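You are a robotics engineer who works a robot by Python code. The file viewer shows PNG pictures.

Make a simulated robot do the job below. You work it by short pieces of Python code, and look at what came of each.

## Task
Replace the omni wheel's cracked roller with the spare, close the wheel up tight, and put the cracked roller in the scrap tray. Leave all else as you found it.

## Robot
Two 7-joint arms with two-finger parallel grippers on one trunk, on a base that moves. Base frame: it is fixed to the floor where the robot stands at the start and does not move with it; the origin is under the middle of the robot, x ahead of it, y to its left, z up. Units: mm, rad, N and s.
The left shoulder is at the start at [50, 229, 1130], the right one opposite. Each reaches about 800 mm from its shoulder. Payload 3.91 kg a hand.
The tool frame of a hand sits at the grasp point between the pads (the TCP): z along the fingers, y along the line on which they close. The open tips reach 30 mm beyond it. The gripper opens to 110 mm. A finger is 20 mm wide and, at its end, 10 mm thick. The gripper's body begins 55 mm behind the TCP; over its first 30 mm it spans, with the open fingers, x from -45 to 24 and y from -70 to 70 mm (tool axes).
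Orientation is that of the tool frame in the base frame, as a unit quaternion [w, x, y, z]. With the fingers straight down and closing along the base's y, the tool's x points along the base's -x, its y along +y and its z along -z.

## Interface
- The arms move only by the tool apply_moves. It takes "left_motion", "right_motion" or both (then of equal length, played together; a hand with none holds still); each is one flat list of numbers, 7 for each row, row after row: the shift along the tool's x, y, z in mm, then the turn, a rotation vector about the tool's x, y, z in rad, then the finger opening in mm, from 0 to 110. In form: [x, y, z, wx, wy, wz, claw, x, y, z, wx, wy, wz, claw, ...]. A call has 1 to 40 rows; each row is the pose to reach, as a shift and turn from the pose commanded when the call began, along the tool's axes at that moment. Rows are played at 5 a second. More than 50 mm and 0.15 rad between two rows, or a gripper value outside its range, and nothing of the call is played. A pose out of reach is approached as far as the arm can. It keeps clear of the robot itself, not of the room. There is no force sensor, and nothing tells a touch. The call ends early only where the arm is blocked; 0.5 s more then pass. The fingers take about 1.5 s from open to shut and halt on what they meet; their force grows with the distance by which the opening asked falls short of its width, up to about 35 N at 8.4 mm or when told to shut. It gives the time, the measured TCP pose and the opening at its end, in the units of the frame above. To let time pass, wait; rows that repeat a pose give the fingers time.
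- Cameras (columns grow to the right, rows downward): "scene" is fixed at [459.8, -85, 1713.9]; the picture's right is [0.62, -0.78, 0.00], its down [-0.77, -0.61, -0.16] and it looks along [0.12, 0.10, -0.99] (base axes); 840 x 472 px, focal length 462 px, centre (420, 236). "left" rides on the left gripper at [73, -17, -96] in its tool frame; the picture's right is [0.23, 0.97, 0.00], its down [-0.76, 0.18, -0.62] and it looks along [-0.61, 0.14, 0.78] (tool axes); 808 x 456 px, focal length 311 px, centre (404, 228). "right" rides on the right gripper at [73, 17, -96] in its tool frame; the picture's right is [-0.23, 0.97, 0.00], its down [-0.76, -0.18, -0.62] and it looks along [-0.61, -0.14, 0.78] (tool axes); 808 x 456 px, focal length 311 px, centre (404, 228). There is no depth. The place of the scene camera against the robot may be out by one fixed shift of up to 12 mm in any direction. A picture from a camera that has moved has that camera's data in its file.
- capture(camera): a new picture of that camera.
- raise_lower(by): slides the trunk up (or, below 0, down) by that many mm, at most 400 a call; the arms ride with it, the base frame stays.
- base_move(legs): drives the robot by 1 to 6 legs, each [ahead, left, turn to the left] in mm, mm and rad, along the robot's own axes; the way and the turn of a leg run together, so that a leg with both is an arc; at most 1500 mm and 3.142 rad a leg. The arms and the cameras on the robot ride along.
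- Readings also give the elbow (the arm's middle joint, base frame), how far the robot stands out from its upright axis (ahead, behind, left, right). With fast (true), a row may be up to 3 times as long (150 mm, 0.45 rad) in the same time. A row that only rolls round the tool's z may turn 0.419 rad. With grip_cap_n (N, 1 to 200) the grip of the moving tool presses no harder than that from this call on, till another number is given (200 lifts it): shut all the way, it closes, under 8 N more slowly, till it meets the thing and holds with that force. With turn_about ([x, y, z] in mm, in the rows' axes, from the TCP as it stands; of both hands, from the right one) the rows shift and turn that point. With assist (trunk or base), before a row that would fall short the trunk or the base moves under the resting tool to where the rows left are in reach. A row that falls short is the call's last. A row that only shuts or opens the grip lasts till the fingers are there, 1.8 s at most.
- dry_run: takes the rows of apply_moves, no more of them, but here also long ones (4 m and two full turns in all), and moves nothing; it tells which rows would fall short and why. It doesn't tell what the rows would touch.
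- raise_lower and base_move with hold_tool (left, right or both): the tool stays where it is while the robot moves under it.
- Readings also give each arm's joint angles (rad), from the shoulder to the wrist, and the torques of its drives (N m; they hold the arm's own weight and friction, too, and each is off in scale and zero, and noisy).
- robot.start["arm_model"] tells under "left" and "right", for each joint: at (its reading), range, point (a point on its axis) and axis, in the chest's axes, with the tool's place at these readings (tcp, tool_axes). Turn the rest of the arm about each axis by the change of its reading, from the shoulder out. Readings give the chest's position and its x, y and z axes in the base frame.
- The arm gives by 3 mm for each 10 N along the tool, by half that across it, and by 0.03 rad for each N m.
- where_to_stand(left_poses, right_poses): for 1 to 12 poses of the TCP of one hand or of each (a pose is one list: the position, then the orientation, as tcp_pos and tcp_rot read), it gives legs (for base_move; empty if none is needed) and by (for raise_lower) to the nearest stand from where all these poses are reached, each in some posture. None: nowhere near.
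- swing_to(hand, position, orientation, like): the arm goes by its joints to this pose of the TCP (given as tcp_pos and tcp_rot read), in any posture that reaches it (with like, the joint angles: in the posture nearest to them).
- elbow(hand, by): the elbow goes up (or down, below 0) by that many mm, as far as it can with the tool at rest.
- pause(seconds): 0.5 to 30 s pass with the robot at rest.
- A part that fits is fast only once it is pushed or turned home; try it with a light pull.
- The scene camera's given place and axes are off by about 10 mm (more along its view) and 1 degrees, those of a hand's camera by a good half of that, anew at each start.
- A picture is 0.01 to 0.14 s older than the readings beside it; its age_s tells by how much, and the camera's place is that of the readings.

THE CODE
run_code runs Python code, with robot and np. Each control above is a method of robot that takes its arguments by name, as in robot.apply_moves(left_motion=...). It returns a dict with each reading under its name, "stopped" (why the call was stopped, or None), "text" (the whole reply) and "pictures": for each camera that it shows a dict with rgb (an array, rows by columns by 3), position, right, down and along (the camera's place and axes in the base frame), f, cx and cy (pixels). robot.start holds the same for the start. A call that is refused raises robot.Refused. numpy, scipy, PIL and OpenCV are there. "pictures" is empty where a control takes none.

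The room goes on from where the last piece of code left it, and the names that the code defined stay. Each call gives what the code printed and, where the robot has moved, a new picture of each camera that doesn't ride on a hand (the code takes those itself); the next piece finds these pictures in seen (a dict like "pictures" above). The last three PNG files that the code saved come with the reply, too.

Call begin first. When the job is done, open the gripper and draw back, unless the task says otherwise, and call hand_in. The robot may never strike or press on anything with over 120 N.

Request:
begin()

```text
The code runs in /workdir/runs/start0.
time_s: 0.0
left_tcp_pos: [489.8, 228.8, 937.5]
left_tcp_rot: [0.0, 0.0, 1.0, 0.0]
left_gripper_width: 109.8
left_joint angles: [1.063, 0.672, -0.848, 1.663, 1.185, -1.965, 0.77]
left_joint torques: [13.59, 2.8, 7.52, 1.88, 0.04, -0.13, 0.01]
left_elbow: [279.5, 412.4, 1019.7]
right_tcp_pos: [336.1, -107.9, 1073.0]
right_tcp_rot: [0.0, 0.0, 1.0, 0.0]
right_gripper_width: 110.0
right_joint angles: [1.543, 0.559, -1.056, 2.105, -1.321, 2.009, -1.546]
right_joint torques: [11.72, -0.73, 4.58, -0.48, -0.07, 0.06, 0.09]
right_elbow: [323.9, -378.8, 1133.4]
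trunk travel left (down, up): [-350.0, 153.0]
robot x, y, heading: [-0.9, 0.1, 0.002]
stands out: [539.0, 295.0, 485.0, 447.0]
chest position: [0.8, -0.6, 1131.0]
chest axes: [[1.0, 0.0, 0.0], [0.0, 1.0, 0.0], [0.0, 0.0, 1.0]]
at 0 s; pictures: scene
```

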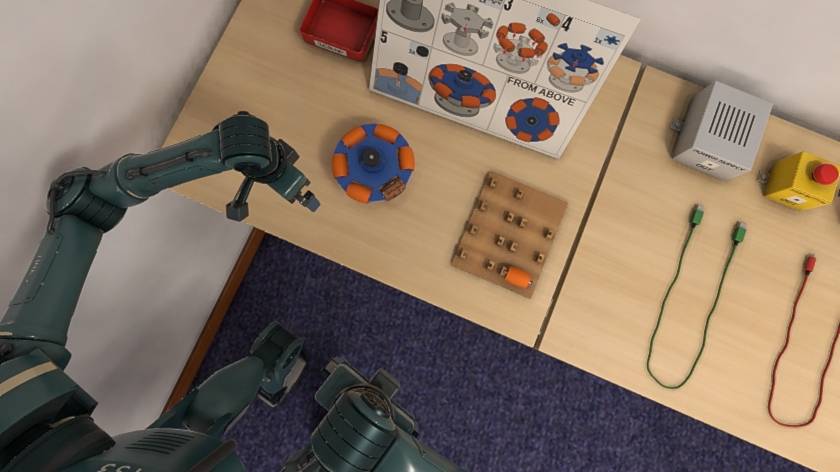

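```python
from PIL import Image
import cv2, json
print(robot.start.keys())
print(robot.start['arm_model'])
sc=robot.start['pictures']['scene']
print({k:v for k,v in sc.items() if k!='rgb'})
im=Image.fromarray(sc['rgb'])
im.crop((280,0,660,310)).resize((1520,1240),Image.LANCZOS).save('a.png')
l=robot.capture(camera='left'); r=robot.capture(camera='right')
print(l.keys())
Image.fromarray(l['pictures']['left']['rgb']).save('l.png')
Image.fromarray(r['pictures']['right']['rgb']).save('r.png')
```

```text
dict_keys(['stopped', 'text', 'time_s', 'left_tcp_pos', 'left_tcp_rot', 'left_gripper_width', 'left_joint angles', 'left_joint torques', 'left_elbow', 'right_tcp_pos', 'right_tcp_rot', 'right_gripper_width', 'right_joint angles', 'right_joint torques', 'right_elbow', 'trunk travel left (down, up)', 'robot x, y, heading', 'stands out', 'chest position', 'chest axes', 'pictures', 'arm_model'])
{'left': {'at': [1.06238, 0.67195, -0.84771, 1.66347, 1.18578, -1.96542, 0.76899], 'range': [[-1.15192, 2.96706], [-0.40143, 2.56563], [-2.56563, 2.56563], [0.03491, 2.51327], [-2.86234, 2.86234], [-2.00713, 2.00713], [-3.00197, 3.00197]], 'point': [[50.0, 164.6, 0.0], [50.0, 229.0, 0.0], [113.6, 286.9, -35.4], [276.5, 410.3, -111.1], [355.2, 359.9, -81.1], [490.5, 229.0, -2.6], [490.5, 229.0, -57.6]], 'axis': [[0.0, -1.0, 0.0], [0.4868, 0.0, 0.8735], [-0.6836, -0.6225, 0.3809], [-0.0051, -0.5179, -0.8554], [-0.6634, 0.6419, -0.3846], [-0.6954, -0.7186, 0.0001], [0.0, 0.0002, 1.0]], 'slides': [False, False, False, False, False, False, False], 'tcp': [490.5, 229.0, -192.6], 'tool_axes': [[-1.0, 0.0, 0.0], [0.0, 1.0, -0.0002], [0.0, -0.0002, -1.0]]}, 'right': {'at': [1.54217, 0.55885, -1.0561, 2.10452, -1.32191, 2.00905, -1.54636], 'range': [[-1.15192, 2.96706], [-0.40143, 2.56563], [-2.56563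, 2.56563], [0.03491, 2.51327], [-2.86234, 2.86234], [-2.00713, 2.00713], [-3.00197, 3.00197]], 'point': [[50.0, -164.6, 0.0], [50.0, -229.0, 0.0], [128.8, -278.3, -2.3], [322.2, -378.6, 2.1], [339.6, -293.3, 47.3], [335.1, -108.7, 133.9], [335.1, -108.7, 78.9]], 'axis': [[0.0, -1.0, 0.0], [-0.0286, 0.0, -0.9996], [0.8475, -0.5302, -0.0242], [-0.236, -0.4174, 0.8776], [-0.0218, 0.9051, 0.4246], [-0.9997, -0.0243, 0.0003], [-0.0003, 0.0002, -1.0]], 'slides': [False, False, False, False, False, False, False], 'tcp': [335.1, -108.6, -56.1], 'tool_axes': [[-1.0, 0.0002, 0.0003], [0.0002, 1.0, 0.0002], [-0.0003, 0.0002, -1.0]]}}
{'position': array([ 459.8,  -85. , 1713.9]), 'right': array([ 0.621 , -0.7838,  0.    ]), 'down': array([-0.774 , -0.6133, -0.1575]), 'along': array([ 0.1235,  0.0978, -0.9875]), 'f': 461.5, 'cx': 420.0, 'cy': 236.0, 'age_s': 0.084}
dict_keys(['stopped', 'text', 'taken', 'pictures'])
at 0 s; pictures: a.png, l.png, r.png
```

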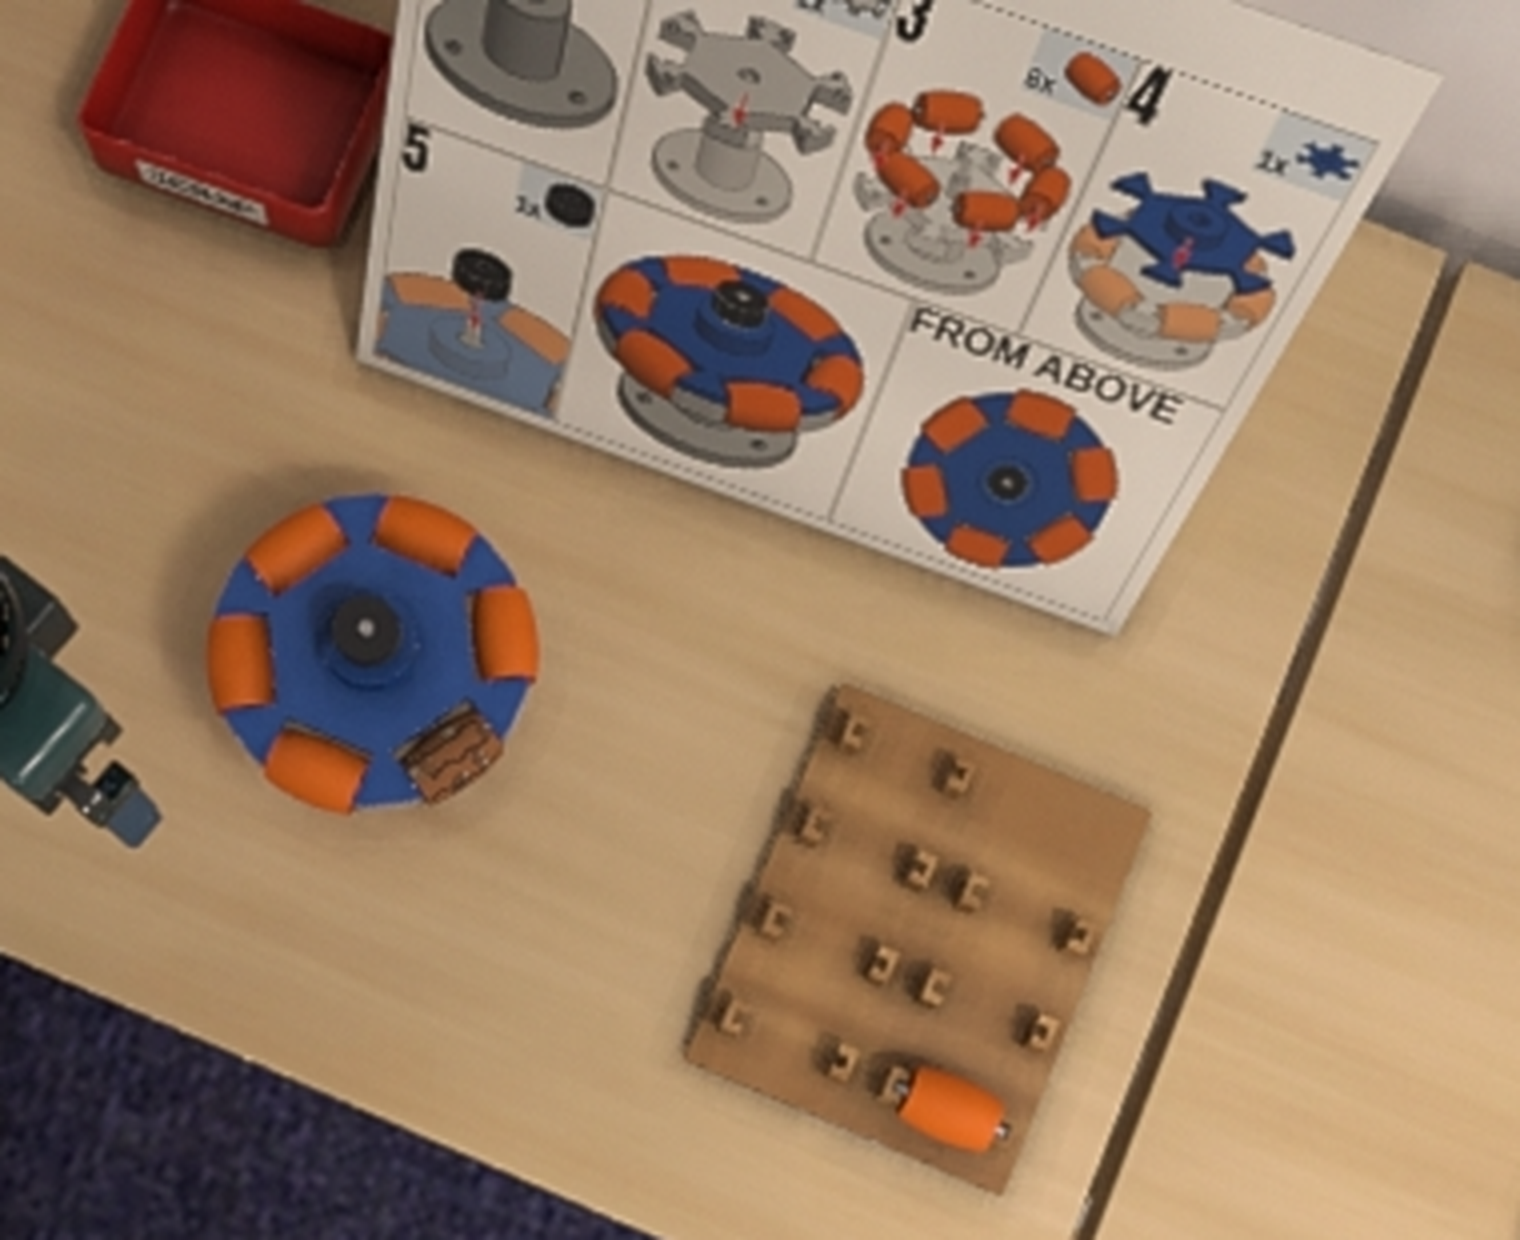

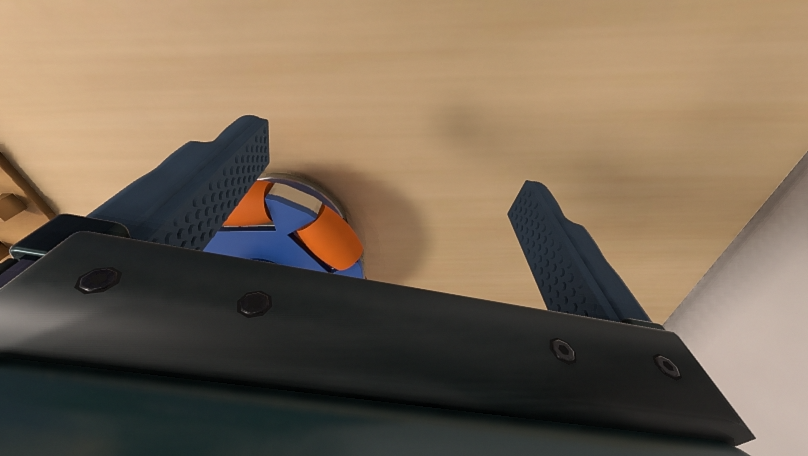

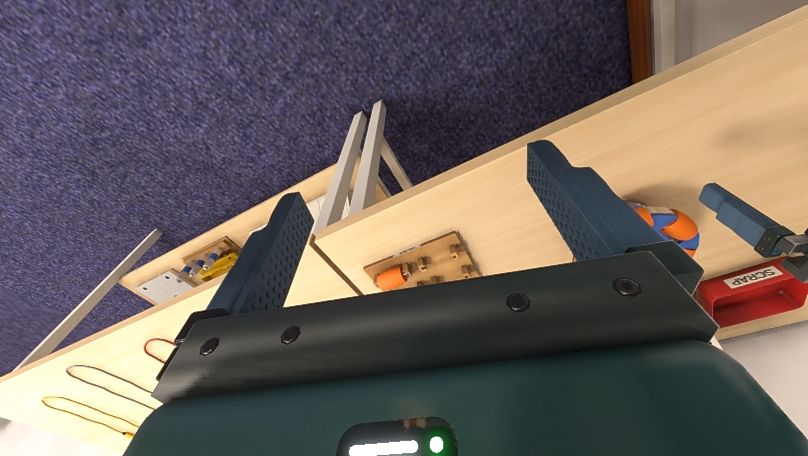

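```python
from scipy.spatial.transform import Rotation as Rot
def q2R(q): return Rot.from_quat([q[1],q[2],q[3],q[0]]).as_matrix()
def R2q(R):
    q=Rot.from_matrix(R).as_quat(); return [q[3],q[0],q[1],q[2]]
def ray(p,u,v):
    d=np.array(p['along'])+np.array(p['right'])*(u-p['cx'])/p['f']+np.array(p['down'])*(v-p['cy'])/p['f']
    return np.array(p['position'],float), d/np.linalg.norm(d)
def onz(p,u,v,z):
    o,d=ray(p,u,v); return o+d*(z-o[2])/d[2]
def proj(p,X):
    d=np.array(X,float)-np.array(p['position']); z=d@np.array(p['along'])
    return np.array([p['cx']+p['f']*(d@np.array(p['right']))/z, p['cy']+p['f']*(d@np.array(p['down']))/z]).T
def tri(obs):
    A=np.zeros((3,3));b=np.zeros(3)
    for p,u,v in obs:
        o,d=ray(p,u,v);M=np.eye(3)-np.outer(d,d);A+=M;b+=M@o
    X=np.linalg.solve(A,b)
    return X,[np.round(proj(p,X)-[u,v],1) for p,u,v in obs]
L0=l['pictures']['left'];R0=r['pictures']['right']
print({k:v for k,v in L0.items() if k!='rgb'})
print({k:v for k,v in R0.items() if k!='rgb'})
print('spare',tri([(sc,518,277),(R0,391,277)]))
print('table corner',tri([(sc,535,347),(R0,316,236)]))
print('rack corner',tri([(sc,451,264),(R0,456,231)]),tri([(sc,530,298),(R0,363,267)]))
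for z in (750,800,850):
    print(z,onz(sc,372,157,z),onz(sc,518,277,z),onz(sc,340,25,z))
print(robot.start['text'])
```

```text
{'position': array([ 418.8,  212.2, 1034.6]), 'right': array([-2.274e-01,  9.737e-01,  8.000e-04]), 'down': array([0.7616, 0.1773, 0.6234]), 'along': array([ 0.6068,  0.1425, -0.782 ]), 'f': 310.9, 'cx': 404.0, 'cy': 228.0, 'age_s': 0.084}
{'position': array([ 263.4,  -92.7, 1169.3]), 'right': array([ 0.2257,  0.9742, -0.0015]), 'down': array([ 0.7617, -0.1755,  0.6237]), 'along': array([ 0.6074, -0.1419, -0.7816]), 'f': 310.9, 'cx': 404.0, 'cy': 228.0, 'age_s': 0.076}
spare (array([ 624.90718364, -196.34302456,  825.55430281]), [array([0.8, 0.8]), array([ 1.3, -0.1])])
table corner (array([ 543.63805256, -304.76786633,  787.85976569]), [array([-0.4, -0.8]), array([-1.1, -0. ])])
rack corner (array([567.32694671, -80.73527914, 807.85886029]), [array([1.2, 0.9]), array([ 2. , -0.3])]) (array([ 609.71104298, -240.9254858 ,  807.96469149]), [array([0.7, 0.9]), array([ 1.2, -0. ])])
750 [651.87439773 200.30207099 750.        ] [ 639.40269495 -203.50502571  750.        ] [849.07815544 456.25711733 750.        ]
800 [641.91099915 185.50271052 800.        ] [ 630.08623603 -197.3578618   800.        ] [828.88528505 428.1807029  800.        ]
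850 [631.94760058 170.70335006 850.        ] [ 620.76977712 -191.2106979   850.        ] [808.69241465 400.10428847 850.        ]
time_s: 0.0
left_tcp_pos: [489.8, 228.8, 937.5]
left_tcp_rot: [0.0, 0.0, 1.0, 0.0]
left_gripper_width: 109.8
left_joint angles: [1.063, 0.672, -0.848, 1.663, 1.185, -1.965, 0.77]
left_joint torques: [13.59, 2.8, 7.52, 1.88, 0.04, -0.13, 0.01]
left_elbow: [279.5, 412.4, 1019.7]
right_tcp_pos: [336.1, -107.9, 1073.0]
right_tcp_rot: [0.0, 0.0, 1.0, 0.0]
right_gripper_width: 110.0
right_joint angles: [1.543, 0.559, -1.056, 2.105, -1.321, 2.009, -1.546]
right_joint torques: [11.72, -0.73, 4.58, -0.48, -0.07, 0.06, 0.09]
right_elbow: [323.9, -378.8, 1133.4]
trunk travel left (down, up): [-350.0, 153.0]
robot x, y, heading: [-0.9, 0.1, 0.002]
stands out: [539.0, 295.0, 485.0, 447.0]
chest position: [0.8, -0.6, 1131.0]
chest axes: [[1.0, 0.0, 0.0], [0.0, 1.0, 0.0], [0.0, 0.0, 1.0]]
at 0 s; pictures: none, as the robot has not moved
```

```python
for n,(u,v) in dict(sheetBL=(370,89),sheetBR=(559,158),edge1=(263,232),edge2=(535,347),tl=(165,143),tl2=(240,0),back=(643,63),rack1=(489,171),rack2=(568,202),rack3=(530,298),rack4=(451,264),tray1=(301,32),tray2=(362,60)).items():
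    print(n,onz(sc,u,v,797).round())
np.set_printoptions(precision=3,suppress=True)
S=dict(robot.start)
CMD={h:(np.array(S[h+'_tcp_pos'],float),q2R(S[h+'_tcp_rot'])) for h in('left','right')}
GR={'left':110.,'right':110.}
def upd(res):
    for k,v in res.items():
        if k not in('pictures',): S[k]=v
    return res
def meas(h): return np.array(S[h+'_tcp_pos'],float),q2R(S[h+'_tcp_rot'])
def sync(h): CMD[h]=meas(h)
def Rz(a): return Rot.from_rotvec([0,0,a]).as_matrix()
def Ry(a): return Rot.from_rotvec([0,a,0]).as_matrix()
def Rx(a): return Rot.from_rotvec([a,0,0]).as_matrix()
RD=q2R([0,0,1,0])
def down(yaw=0,pitch=0):
    # yaw about base z; pitch>0: fingers point ahead (away from camera side)
    return Rz(yaw)@Ry(-pitch)@RD
def mkrows(h,wps,step=40,astep=0.13):
    p0,R0_=CMD[h]; rows=[]; pp,Rp,gp=p0,R0_,GR[h]
    for w in wps:
        p=np.array(w[0],float) if w[0] is not None else pp
        R=w[1] if len(w)>1 and w[1] is not None else Rp
        g=w[2] if len(w)>2 and w[2] is not None else gp
        rv=Rot.from_matrix(Rp.T@R).as_rotvec()
        n=int(max(1,np.ceil(np.linalg.norm(p-pp)/step-1e-6),np.ceil(np.linalg.norm(rv)/astep-1e-6)))
        for i in range(1,n+1):
            t=i/n; pi=pp+(p-pp)*t; Ri=Rp@Rot.from_rotvec(rv*t).as_matrix()
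            rows.append((pi,Ri,g))
        pp,Rp,gp=p,R,g
    return rows
def flat(h,rows):
    p0,R0_=CMD[h]; out=[]
    for p,R,g in rows:
        out+=list(R0_.T@(p-p0))+list(Rot.from_matrix(R0_.T@R).as_rotvec())+[g]
    return [float(x) for x in out]
def report(h):
    p,R=meas(h); pc,Rc=CMD[h]
    print(h,'t',S['time_s'],'pos',p,'err',(p-pc).round(1),'rerr',Rot.from_matrix(R@Rc.T).as_rotvec().round(3),'w',S[h+'_gripper_width'],'q',S[h+'_joint angles'])
def play(h,rows,quiet=False,**kw):
    while rows:
        # keep each call's total turn below ~2.5 rad
        n=0
        for p,R,g in rows[:40]:
            if np.linalg.norm(Rot.from_matrix(CMD[h][1].T@R).as_rotvec())>2.6: break
            n+=1
        ch,rows=rows[:n],rows[n:]
        res=upd(robot.apply_moves(**{h+'_motion':flat(h,ch)},**kw))
        CMD[h]=(ch[-1][0],ch[-1][1]); GR[h]=ch[-1][2]
        if res['stopped']:
            print('STOPPED',res['stopped']); print(res['text']); sync(h); return res
    if not quiet: report(h)
    return res
def go(h,*wps,step=40,astep=0.13,quiet=False,**kw):
    return play(h,mkrows(h,wps,step,astep),quiet,**kw)
def dry(h,*wps,step=100,astep=0.3):
    res=robot.dry_run(**{h+'_motion':flat(h,mkrows(h,wps,step,astep))}); print(res['text']); return res
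def cap(h,fn=None,scale=1,crop=None):
    p=robot.capture(camera=h)['pictures'][h]
    if fn: show(p,fn,scale,crop)
    return p
def show(p,fn,scale=1,crop=None,pts=None):
    im=Image.fromarray(p['rgb'])
    if crop is None: crop=(0,0,im.width,im.height)
    im=im.crop(crop); im=im.resize((int(im.width*scale),int(im.height*scale)),Image.LANCZOS)
    if pts is not None:
        a=np.array(im)
        for u,v in pts:
            cv2.circle(a,(int(round((u+.5-crop[0])*scale)),int(round((v+.5-crop[1])*scale))),2,(0,255,0),-1)
        im=Image.fromarray(a)
    im.save(fn)
print(down(0,0.3))
dry('left',([490,200,1050],down(0,0.6)))
```

```text
sheetBL [756. 285. 797.]
sheetBR [ 881. -118.  797.]
edge1 [384. 259. 797.]
edge2 [ 542. -304.  797.]
tl [399. 543. 797.]
tl2 [740. 640. 797.]
back [1165. -135.  797.]
rack1 [769. -21. 797.]
rack2 [ 817. -187.  797.]
rack3 [ 612. -241.  797.]
rack4 [569. -78. 797.]
tray1 [765. 485. 797.]
tray2 [797. 340. 797.]
[[-0.955  0.     0.296]
 [ 0.     1.     0.   ]
 [-0.296  0.    -0.955]]
every row is in reach
at 0 s; pictures: scene
```

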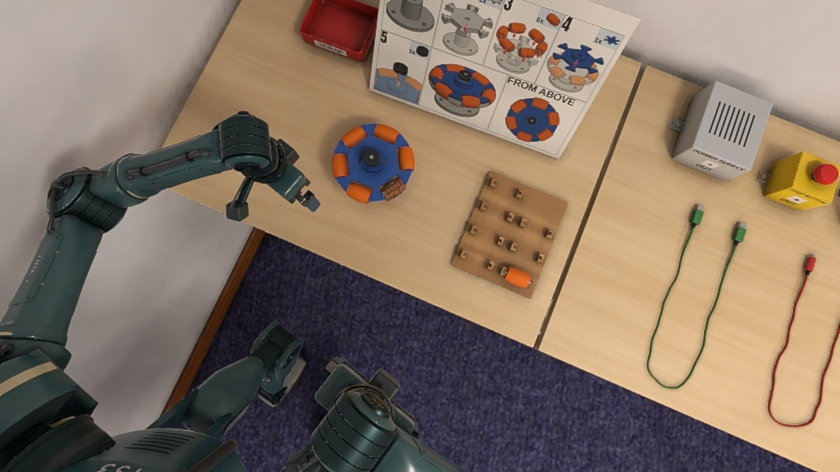

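```python
go('left',([500,228,1000],),([560,200,1050],down(-0.28,0.6)))
p1=cap('left')
Image.fromarray(p1['rgb'][::-1,::-1]).resize((1616,912),Image.LANCZOS).save('l.png')
```

```text
left t 2.1 pos [ 559.4  201.9 1049.5] err [-0.6  1.9 -0.5] rerr [-0.003  0.004 -0.001] w 109.8 q [1.382, 0.808, -1.059, 1.777, 1.169, -1.47, 0.593]
at 2 s; pictures: scene, l.png
```

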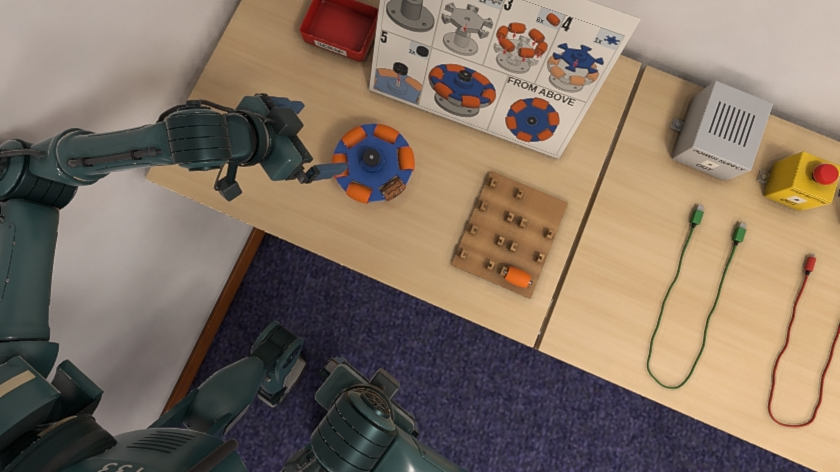

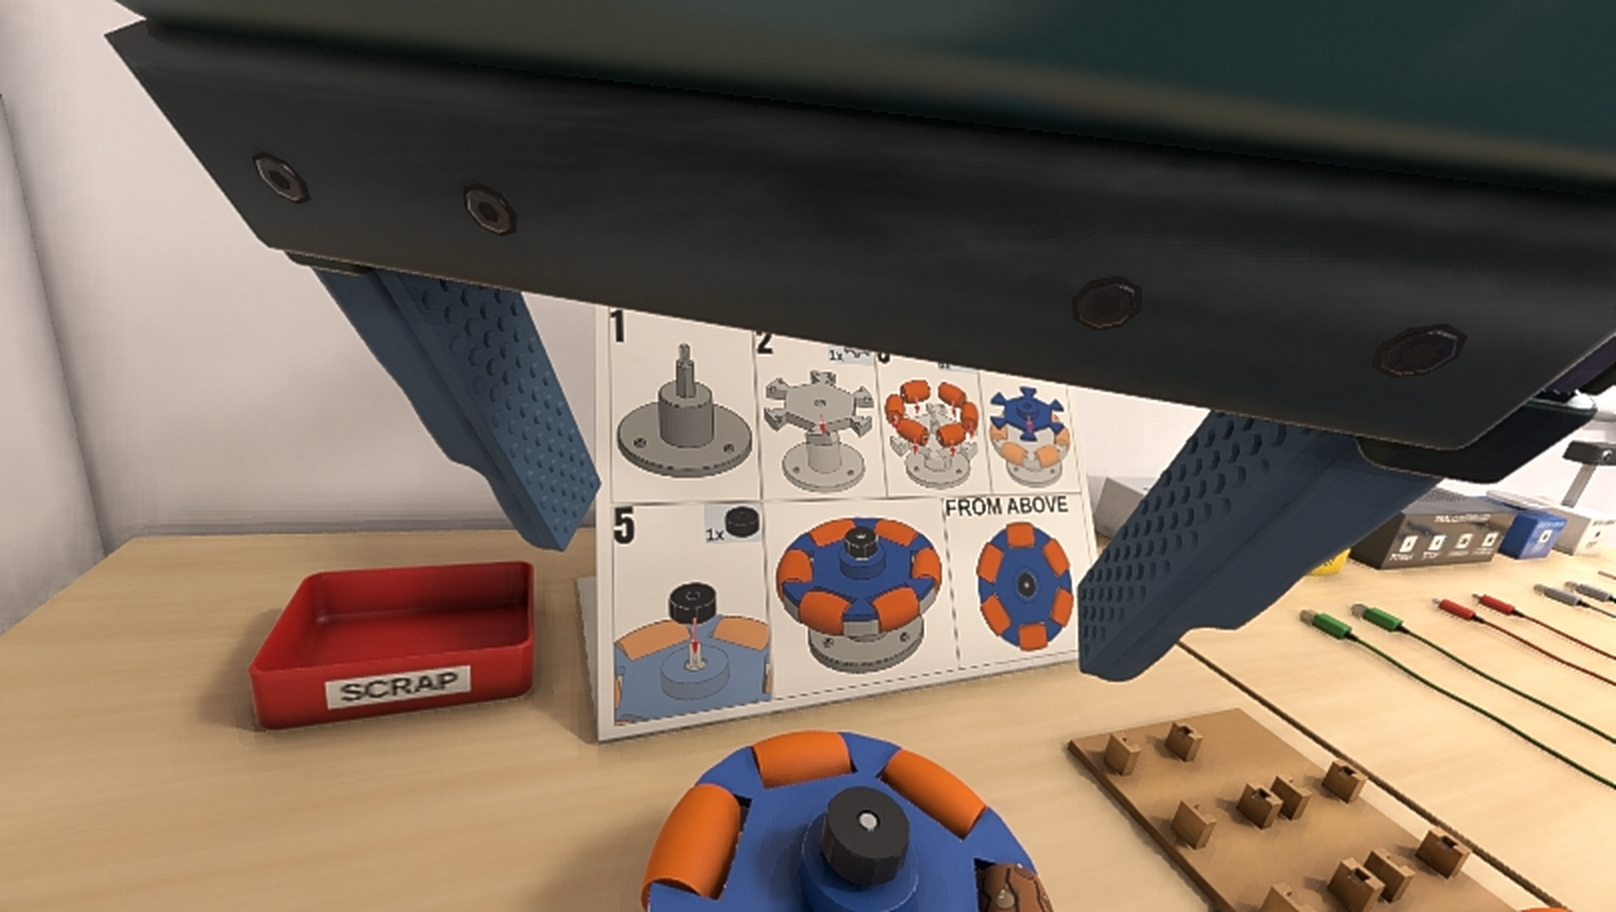

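```python
def showf(p,fn,scale=2,crop=None,pts=None):
    # picture turned by 180 deg; crop given in original px
    show(p,fn,scale,crop,pts); Image.open(fn).rotate(180).save(fn)
go('left',([690,170,1090],down(-0.28,0.9)))
p2=cap('left')
showf(p2,'l.png')
```

```text
left t 3.4 pos [ 690.5  173.5 1088.1] err [ 0.5  3.5 -1.9] rerr [-0.002  0.006 -0.005] w 109.8 q [1.415, 0.553, -1.038, 1.335, 0.97, -1.145, 0.419]
at 3 s; pictures: scene, l.png
```

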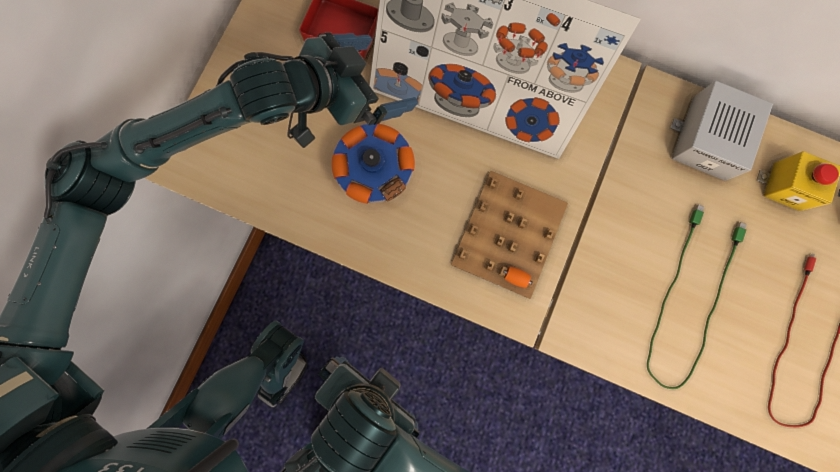

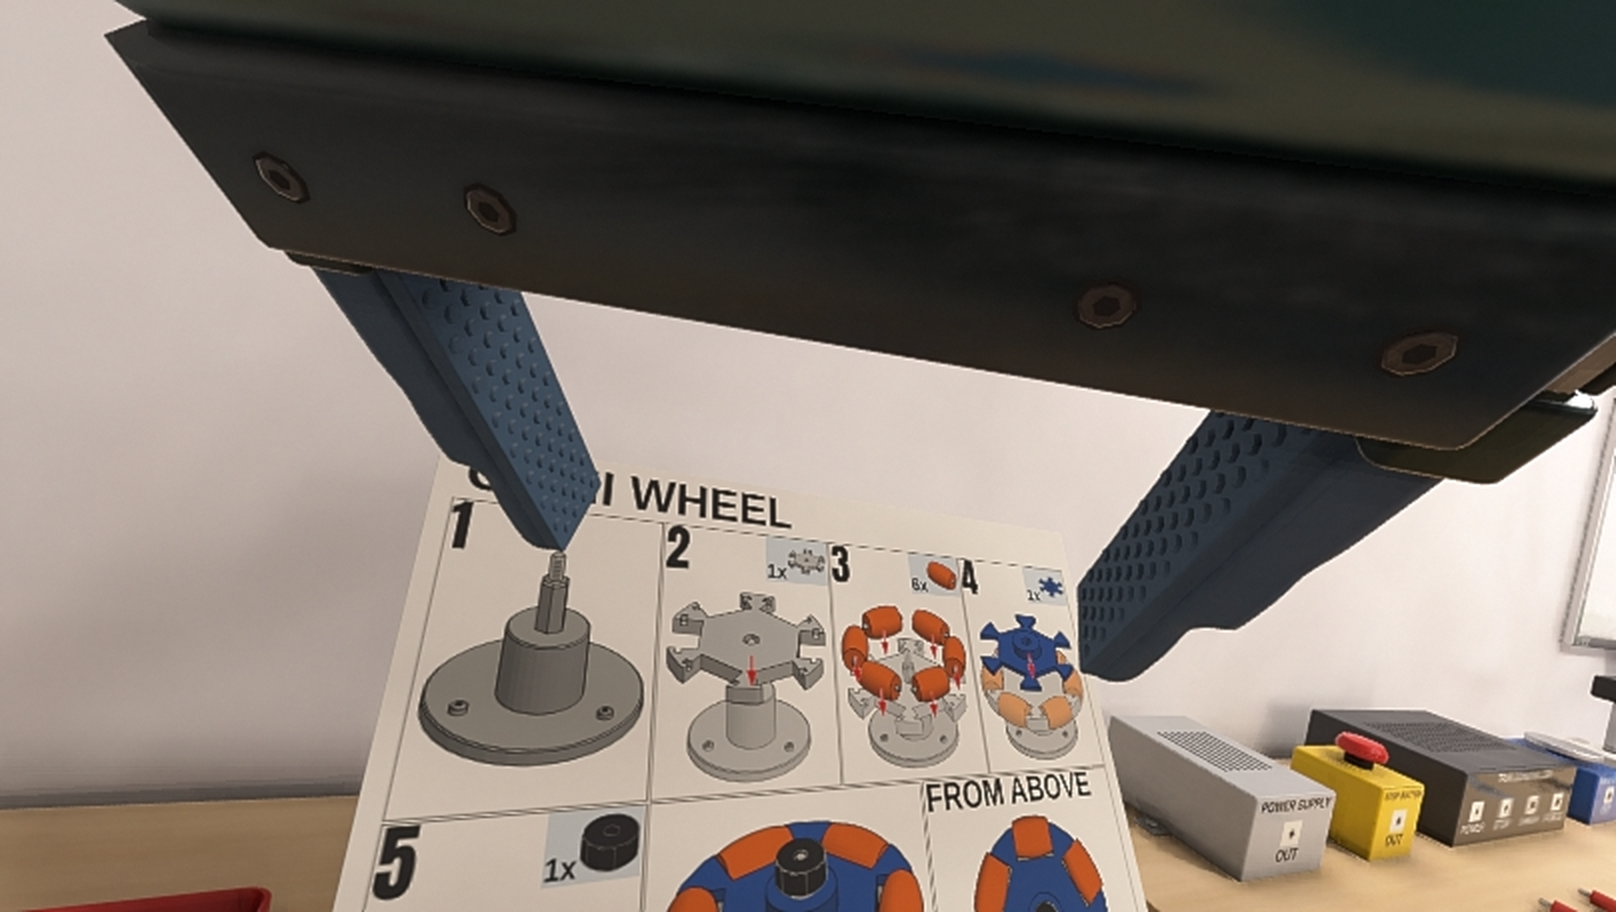

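```python
showf(p2,'a.png',4,(240,0,620,200))
go('left',([600,190,1020],down(-0.28,0.1)))
p3=cap('left')
showf(p3,'l.png')
```

```text
left t 5.2 pos [ 599.6  192.4 1019.6] err [-0.4  2.4 -0.4] rerr [ 0.     0.001 -0.003] w 109.8 q [1.496, 0.447, -1.136, 1.119, 1.29, -1.803, 0.323]
at 5 s; pictures: scene, a.png, l.png
```

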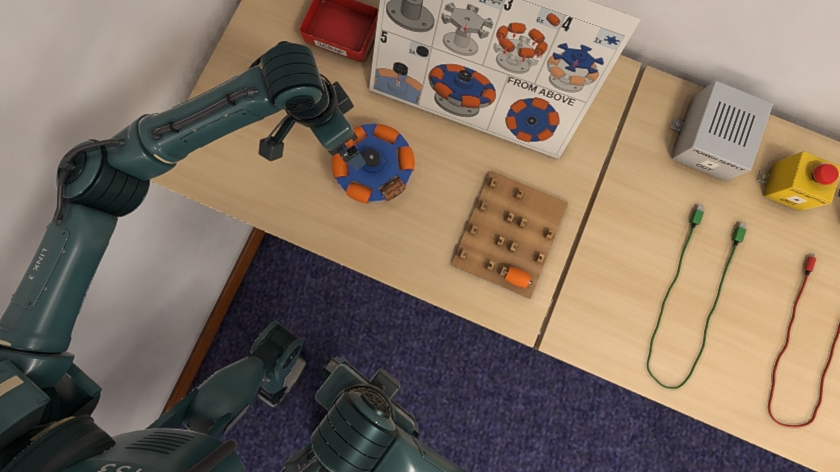

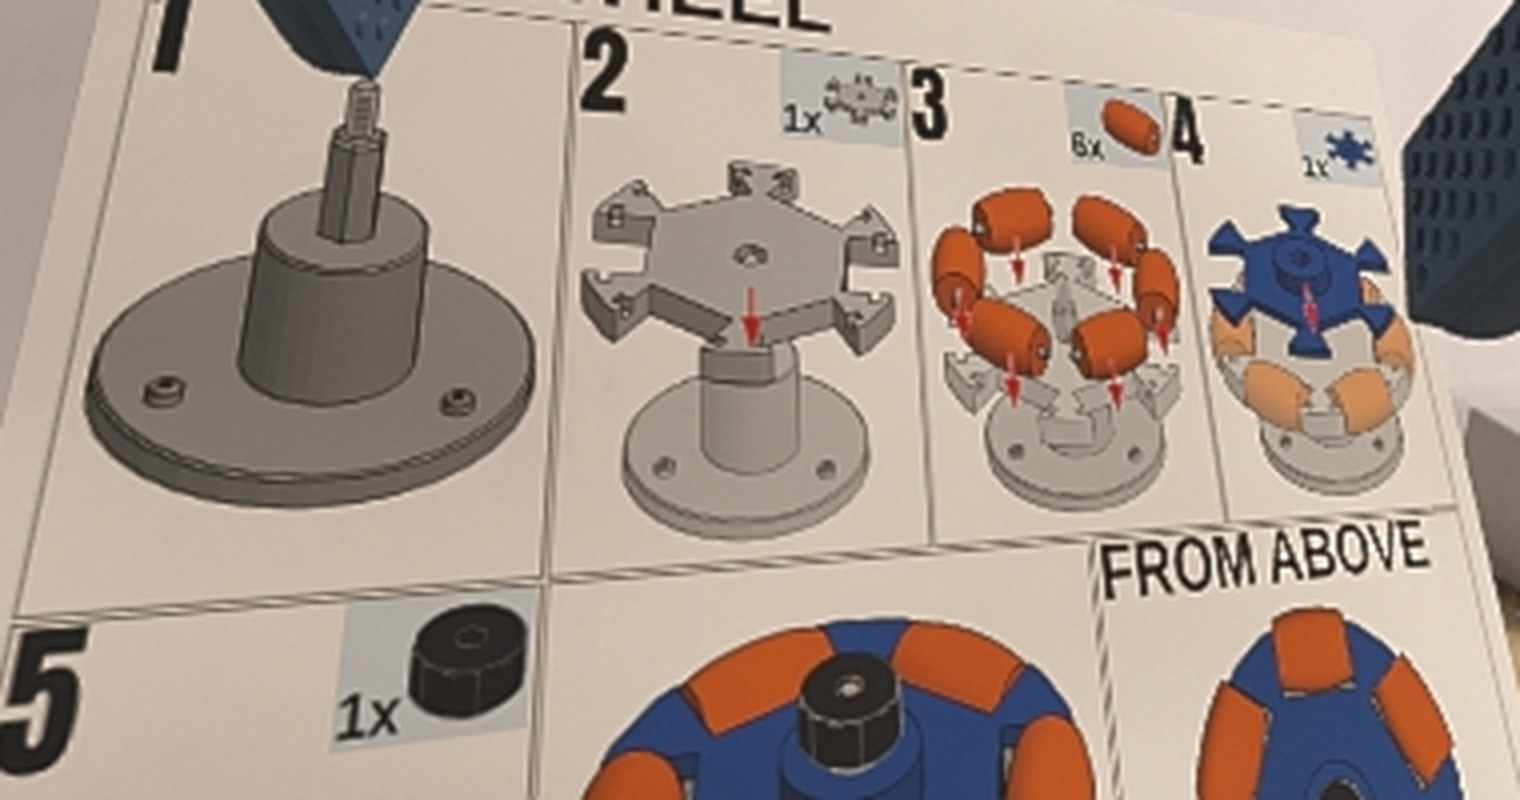

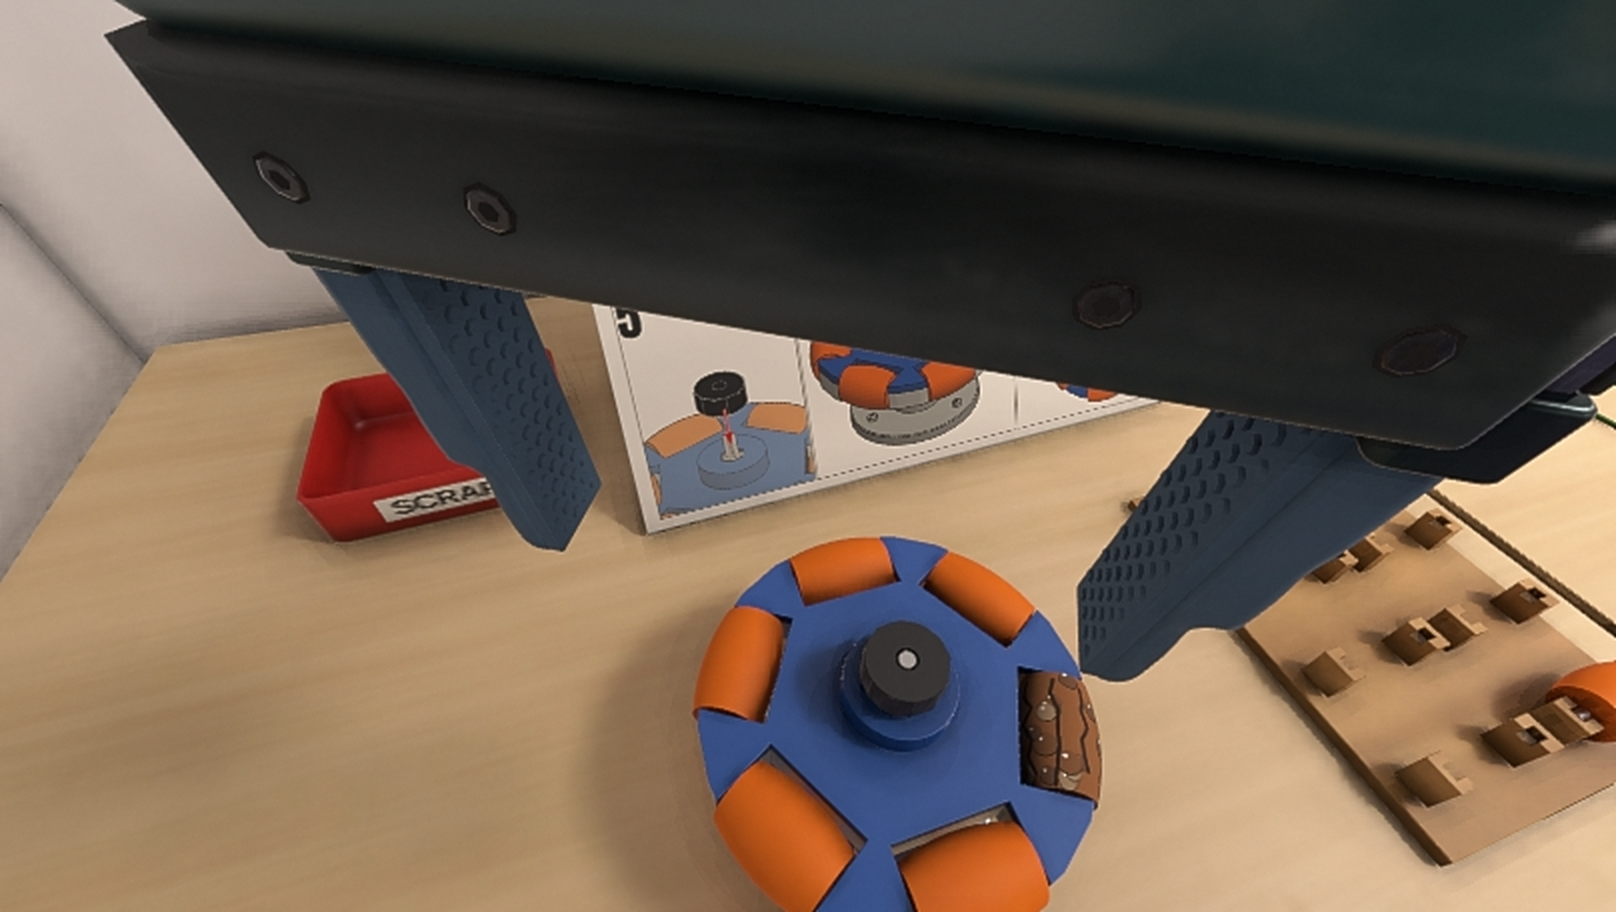

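```python
def show(p,fn,scale=1,crop=None,pts=None):
    im=Image.fromarray(p['rgb'])
    if crop is None: crop=(0,0,im.width,im.height)
    crop=tuple(int(c) for c in crop)
    im=im.crop(crop); im=im.resize((int(im.width*scale),int(im.height*scale)),Image.LANCZOS)
    if pts is not None:
        a=np.array(im)
        for u,v in pts:
            cv2.circle(a,(int(round((u-crop[0])*scale-.5)),int(round((v-crop[1])*scale-.5))),1,(0,255,0),-1)
        im=Image.fromarray(a)
    im.save(fn)
def uf(x,y,s=2): return 808-x/s,456-y/s
X,e=tri([(p1,*uf(868,821)),(p3,*uf(906,659)),(sc,372,157.5)]);print(X,e)
X,e=tri([(p1,*uf(868,821)),(p3,*uf(906,659))]);print(X,e)
def cap(h):
    p=dict(robot.capture(camera=h)['pictures'][h]); p['tp'],p['tR']=meas(h); p['h']=h; p['w']=S[h+'_gripper_width']
    return p
p3=cap('left')
Rc=np.array([p3['right'],p3['down'],p3['along']]).T
print(p3['tR'].T@(p3['position']-p3['tp']),p3['tR'].T@Rc)
print(S['left_tcp_rot'])
```

```text
[619.055 154.113 896.663] [array([1.5, 1.4]), array([1.3, 2.8]), array([-0.1,  1.8])]
[615.643 154.025 899.245] [array([0., 0.]), array([-0.1, -0. ])]
[ 73.353 -16.824 -96.021] [[ 0.226 -0.761 -0.607]
 [ 0.974  0.177  0.141]
 [-0.    -0.624  0.782]]
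[0.049, 0.141, 0.989, -0.007]
at 5 s; pictures: none, as the robot has not moved
```

```python
V=[]
poses=[([616,154,1000],down(-0.28,0)),([616,154,965],down(0,0)),([616,154,965],down(0.8,0)),([616,154,965],down(1.6,0)),([616,154,1010],down(0.8,0)),([616,154,965],down(-0.8,0)),([616,154,965],down(-1.6,0)),([616,154,965],down(-2.4,0)),([616,154,1010],down(-1.6,0))]
for P,R in poses:
    r_=go('left',(P,R),astep=0.14)
    if r_['stopped']: break
    robot.pause(seconds=0.5); upd(robot.pause(seconds=0.5))
    V.append(cap('left'))
def montage(ims,cols,fn):
    h,w=ims[0].shape[:2]; rows=(len(ims)+cols-1)//cols
    M=np.zeros((rows*h,cols*w,3),np.uint8)
    for i,a in enumerate(ims): M[i//cols*h:i//cols*h+h,i%cols*w:i%cols*w+w]=a
    Image.fromarray(M).save(fn)
montage([v['rgb'][:300,100:700][::-1,::-1] for v in V],3,'a.png')
```

```text
left t 6.1 pos [615.7 153.6 999.4] err [-0.3 -0.4 -0.6] rerr [-0.004  0.003 -0.003] w 109.8 q [1.52, 0.246, -1.175, 0.829, 1.272, -1.817, 0.255]
left t 8.1 pos [619.  153.8 965.1] err [ 3.  -0.2  0.1] rerr [-0.002 -0.002  0.   ] w 109.8 q [1.454, 0.251, -1.162, 0.845, 1.229, -1.772, 0.534]
left t 10.6 pos [616.3 153.4 963.5] err [ 0.3 -0.6 -1.5] rerr [-0.     0.     0.006] w 109.8 q [1.442, 0.25, -1.131, 0.853, 1.203, -1.785, 1.34]
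left t 13.2 pos [617.8 152.2 964.9] err [ 1.8 -1.8 -0.1] rerr [-0.     0.     0.005] w 109.8 q [1.417, 0.239, -1.072, 0.853, 1.145, -1.808, 2.131]
left t 16.0 pos [ 616.3  155.4 1009.5] err [ 0.3  1.4 -0.5] rerr [-0.001 -0.003  0.004] w 109.8 q [1.506, 0.234, -1.086, 0.827, 1.194, -1.864, 1.326]
left t 19.8 pos [616.8 154.6 965. ] err [0.8 0.6 0. ] rerr [-0.001  0.003 -0.001] w 109.8 q [1.482, 0.267, -1.244, 0.848, 1.307, -1.738, -0.258]
left t 22.4 pos [616.5 154.5 965.4] err [0.5 0.5 0.4] rerr [ 0.001 -0.001 -0.005] w 109.8 q [1.485, 0.271, -1.257, 0.857, 1.312, -1.735, -1.052]
left t 25.0 pos [616.5 154.6 965.1] err [0.5 0.6 0.1] rerr [ 0.004  0.001 -0.003] w 109.8 q [1.491, 0.271, -1.267, 0.855, 1.323, -1.73, -1.852]
left t 27.6 pos [ 614.4  154.  1010.4] err [-1.6  0.   0.4] rerr [-0.     0.    -0.002] w 109.8 q [1.571, 0.255, -1.239, 0.824, 1.339, -1.81, -1.059]
at 29 s; pictures: scene, a.png
```

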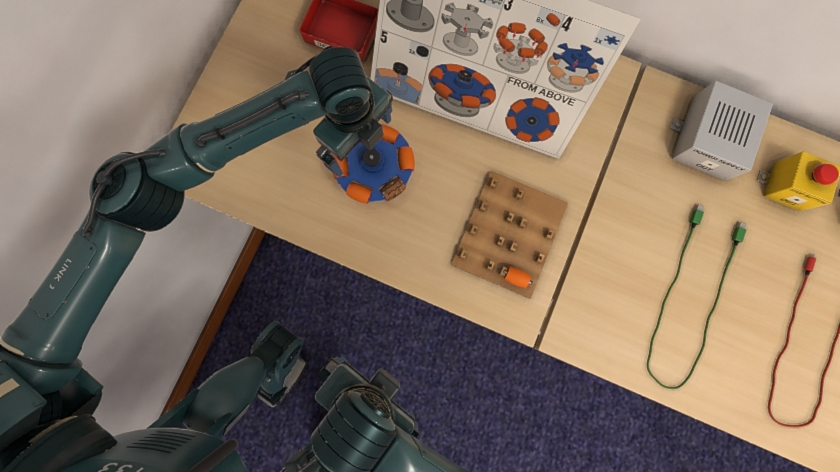

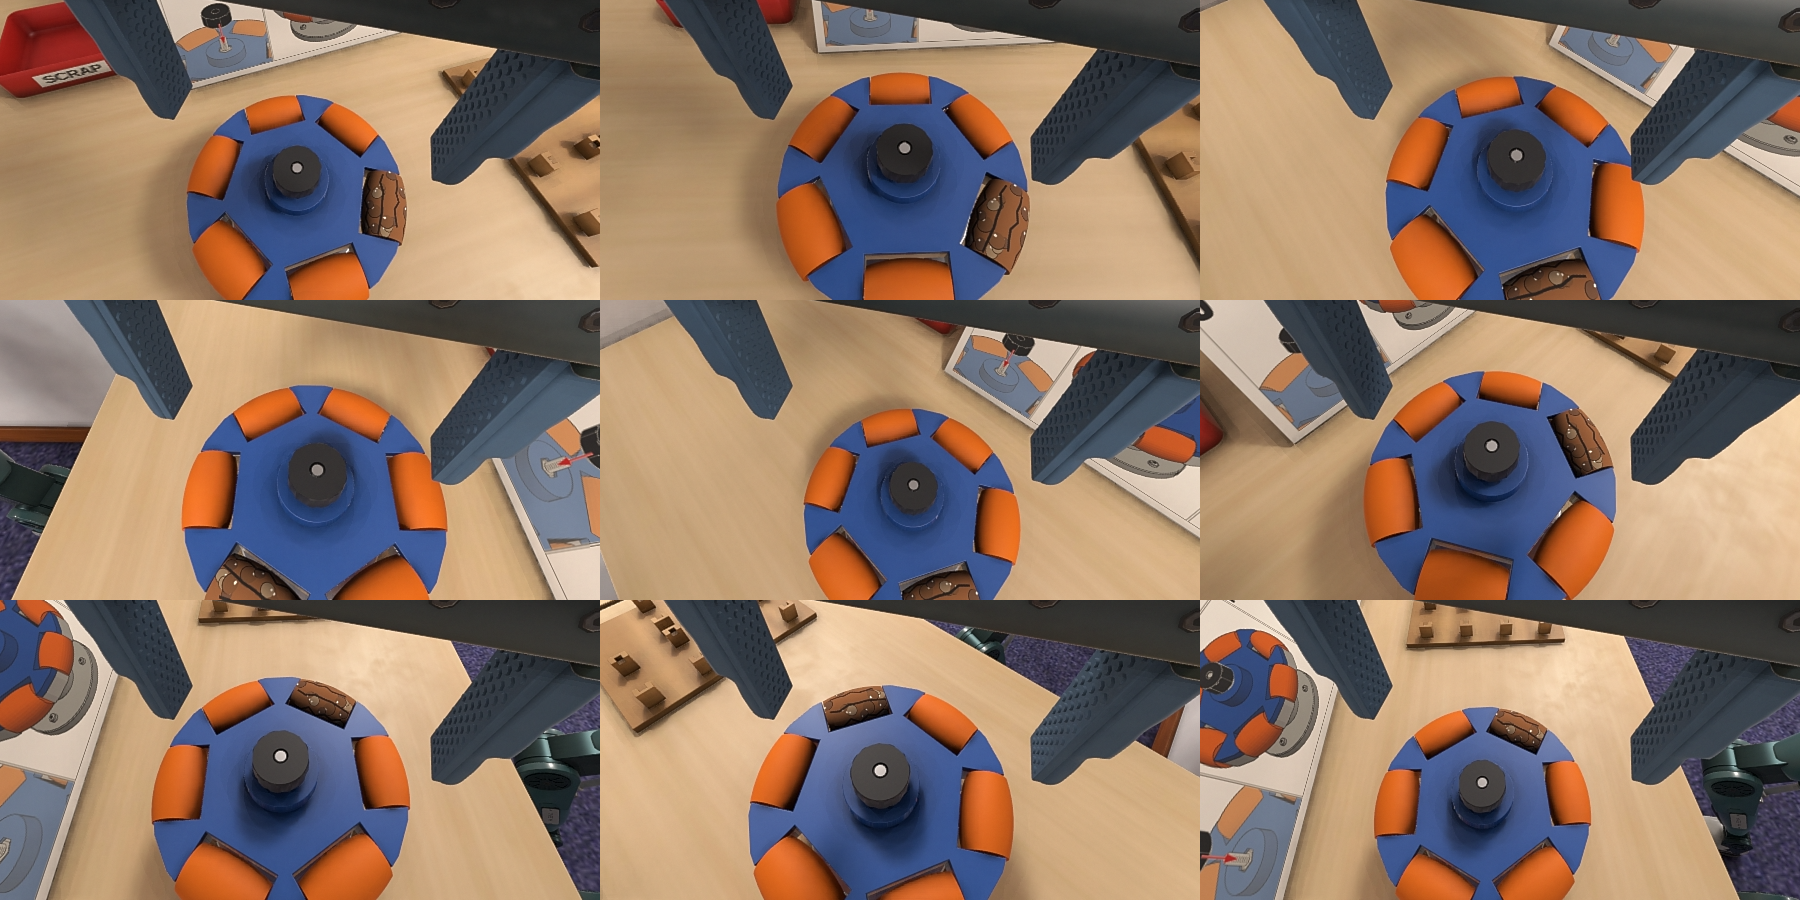

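```python
from scipy.optimize import least_squares
from scipy import ndimage as ndi
def stud(p,u0,v0,r=10):
    g=p['rgb'].astype(float).mean(2)
    u0,v0=int(u0),int(v0)
    w=g[v0-r:v0+r+1,u0-r:u0+r+1]
    lo,hi=np.percentile(w,30),np.percentile(w,95)
    m=np.clip((w-(lo+0.3*(hi-lo)))/(0.4*(hi-lo)),0,1)
    cy,cx=ndi.center_of_mass(m)
    return u0-r+cx+.5,v0-r+cy+.5,m.sum()
g0=[(297,168),(304,148),(316,155),(317,169),(313,185),(292,145),(280,156),(280,170),(282,182)]
OB=[]
for v,(x,y) in zip(V,g0):
    s=stud(v,700-x,300-y); OB.append((v,s[0],s[1])); print(np.round(s,2))
for v,(x,y) in ((p1,(868,821)),(p3,(906,659))):
    s=stud(v,*uf(x,y),r=9); OB.append((v,s[0],s[1])); print(np.round(s,2))
CAL={'left':np.zeros(6),'right':np.zeros(6)}
def cor(p,c=None):
    if c is None: c=CAL[p.get('h','left')]
    Rc=np.array([p['right'],p['down'],p['along']]).T
    U,_,Vt=np.linalg.svd(Rc); Rc=U@Vt
    R2=Rc@Rot.from_rotvec(c[3:6]).as_matrix()
    q=dict(p); q['position']=np.array(p['position'])+Rc@c[:3]; q['right'],q['down'],q['along']=R2.T
    return q
def f(x):
    r=[proj(cor(p,x[3:]),x[:3])-[u,v] for p,u,v in OB]
    return np.r_[np.ravel(r)/0.4,x[3:6]/4,x[6:9]/0.008]
s=least_squares(f,np.r_[616,154,898,np.zeros(6)],x_scale=[1]*6+[.003]*3)
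print(s.x,(s.fun[:-6]*.4).reshape(-1,2)); print(np.sqrt(np.diag(np.linalg.inv(s.jac.T@s.jac))))
```

```text
[402.84 132.18  67.94]
[395.27 152.07  90.54]
[383.33 144.65  95.82]
[382.52 129.83  98.72]
[386.37 114.97  68.15]
[408.13 154.09  89.37]
[419.35 143.91  92.54]
[419.6  129.47 101.62]
[417.63 117.52  67.6 ]
[373.86  45.38  48.63]
[354.21 126.22  55.53]
[628.561 152.815 898.779   1.832   2.903  -1.767  -0.028   0.006  -0.023] [[-0.575 -1.418]
 [ 0.085 -0.678]
 [ 0.187 -0.945]
 [-0.289  2.13 ]
 [-1.171 -1.031]
 [ 0.234 -0.137]
 [-0.365 -0.458]
 [ 1.117 -0.104]
 [-0.327  0.417]
 [ 1.263 -0.253]
 [-0.239  2.679]]
[0.141 0.108 0.991 0.753 0.584 1.69  0.004 0.005 0.004]
at 29 s; pictures: none, as the robot has not moved
```

```python
CAL['left']=s.x[3:].copy()
showf(V[1],'a.png',5,(255,0,535,240))
def ortho(p,c,z,half=100,res=0.2,fn=None,corr=True):
    q=cor(p) if corr else p
    n=int(2*half/res)
    # picture: up = +x, left = +y
    a=(np.arange(n)+.5)*res-half
    Y,X=np.meshgrid(c[1]-a,c[0]-a)
    P=np.stack([X,Y,np.full_like(X,z)],-1).reshape(-1,3)
    uv=proj(q,P).reshape(n,n,2).astype(np.float32)-.5
    im=cv2.remap(p['rgb'],uv[...,0],uv[...,1],cv2.INTER_CUBIC)
    if fn: Image.fromarray(im).save(fn)
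    return im
montage([ortho(v,(628.6,152.8),868,90,0.3) for v in V],3,'b.png')
```

```text
at 29 s; pictures: a.png, b.png
```

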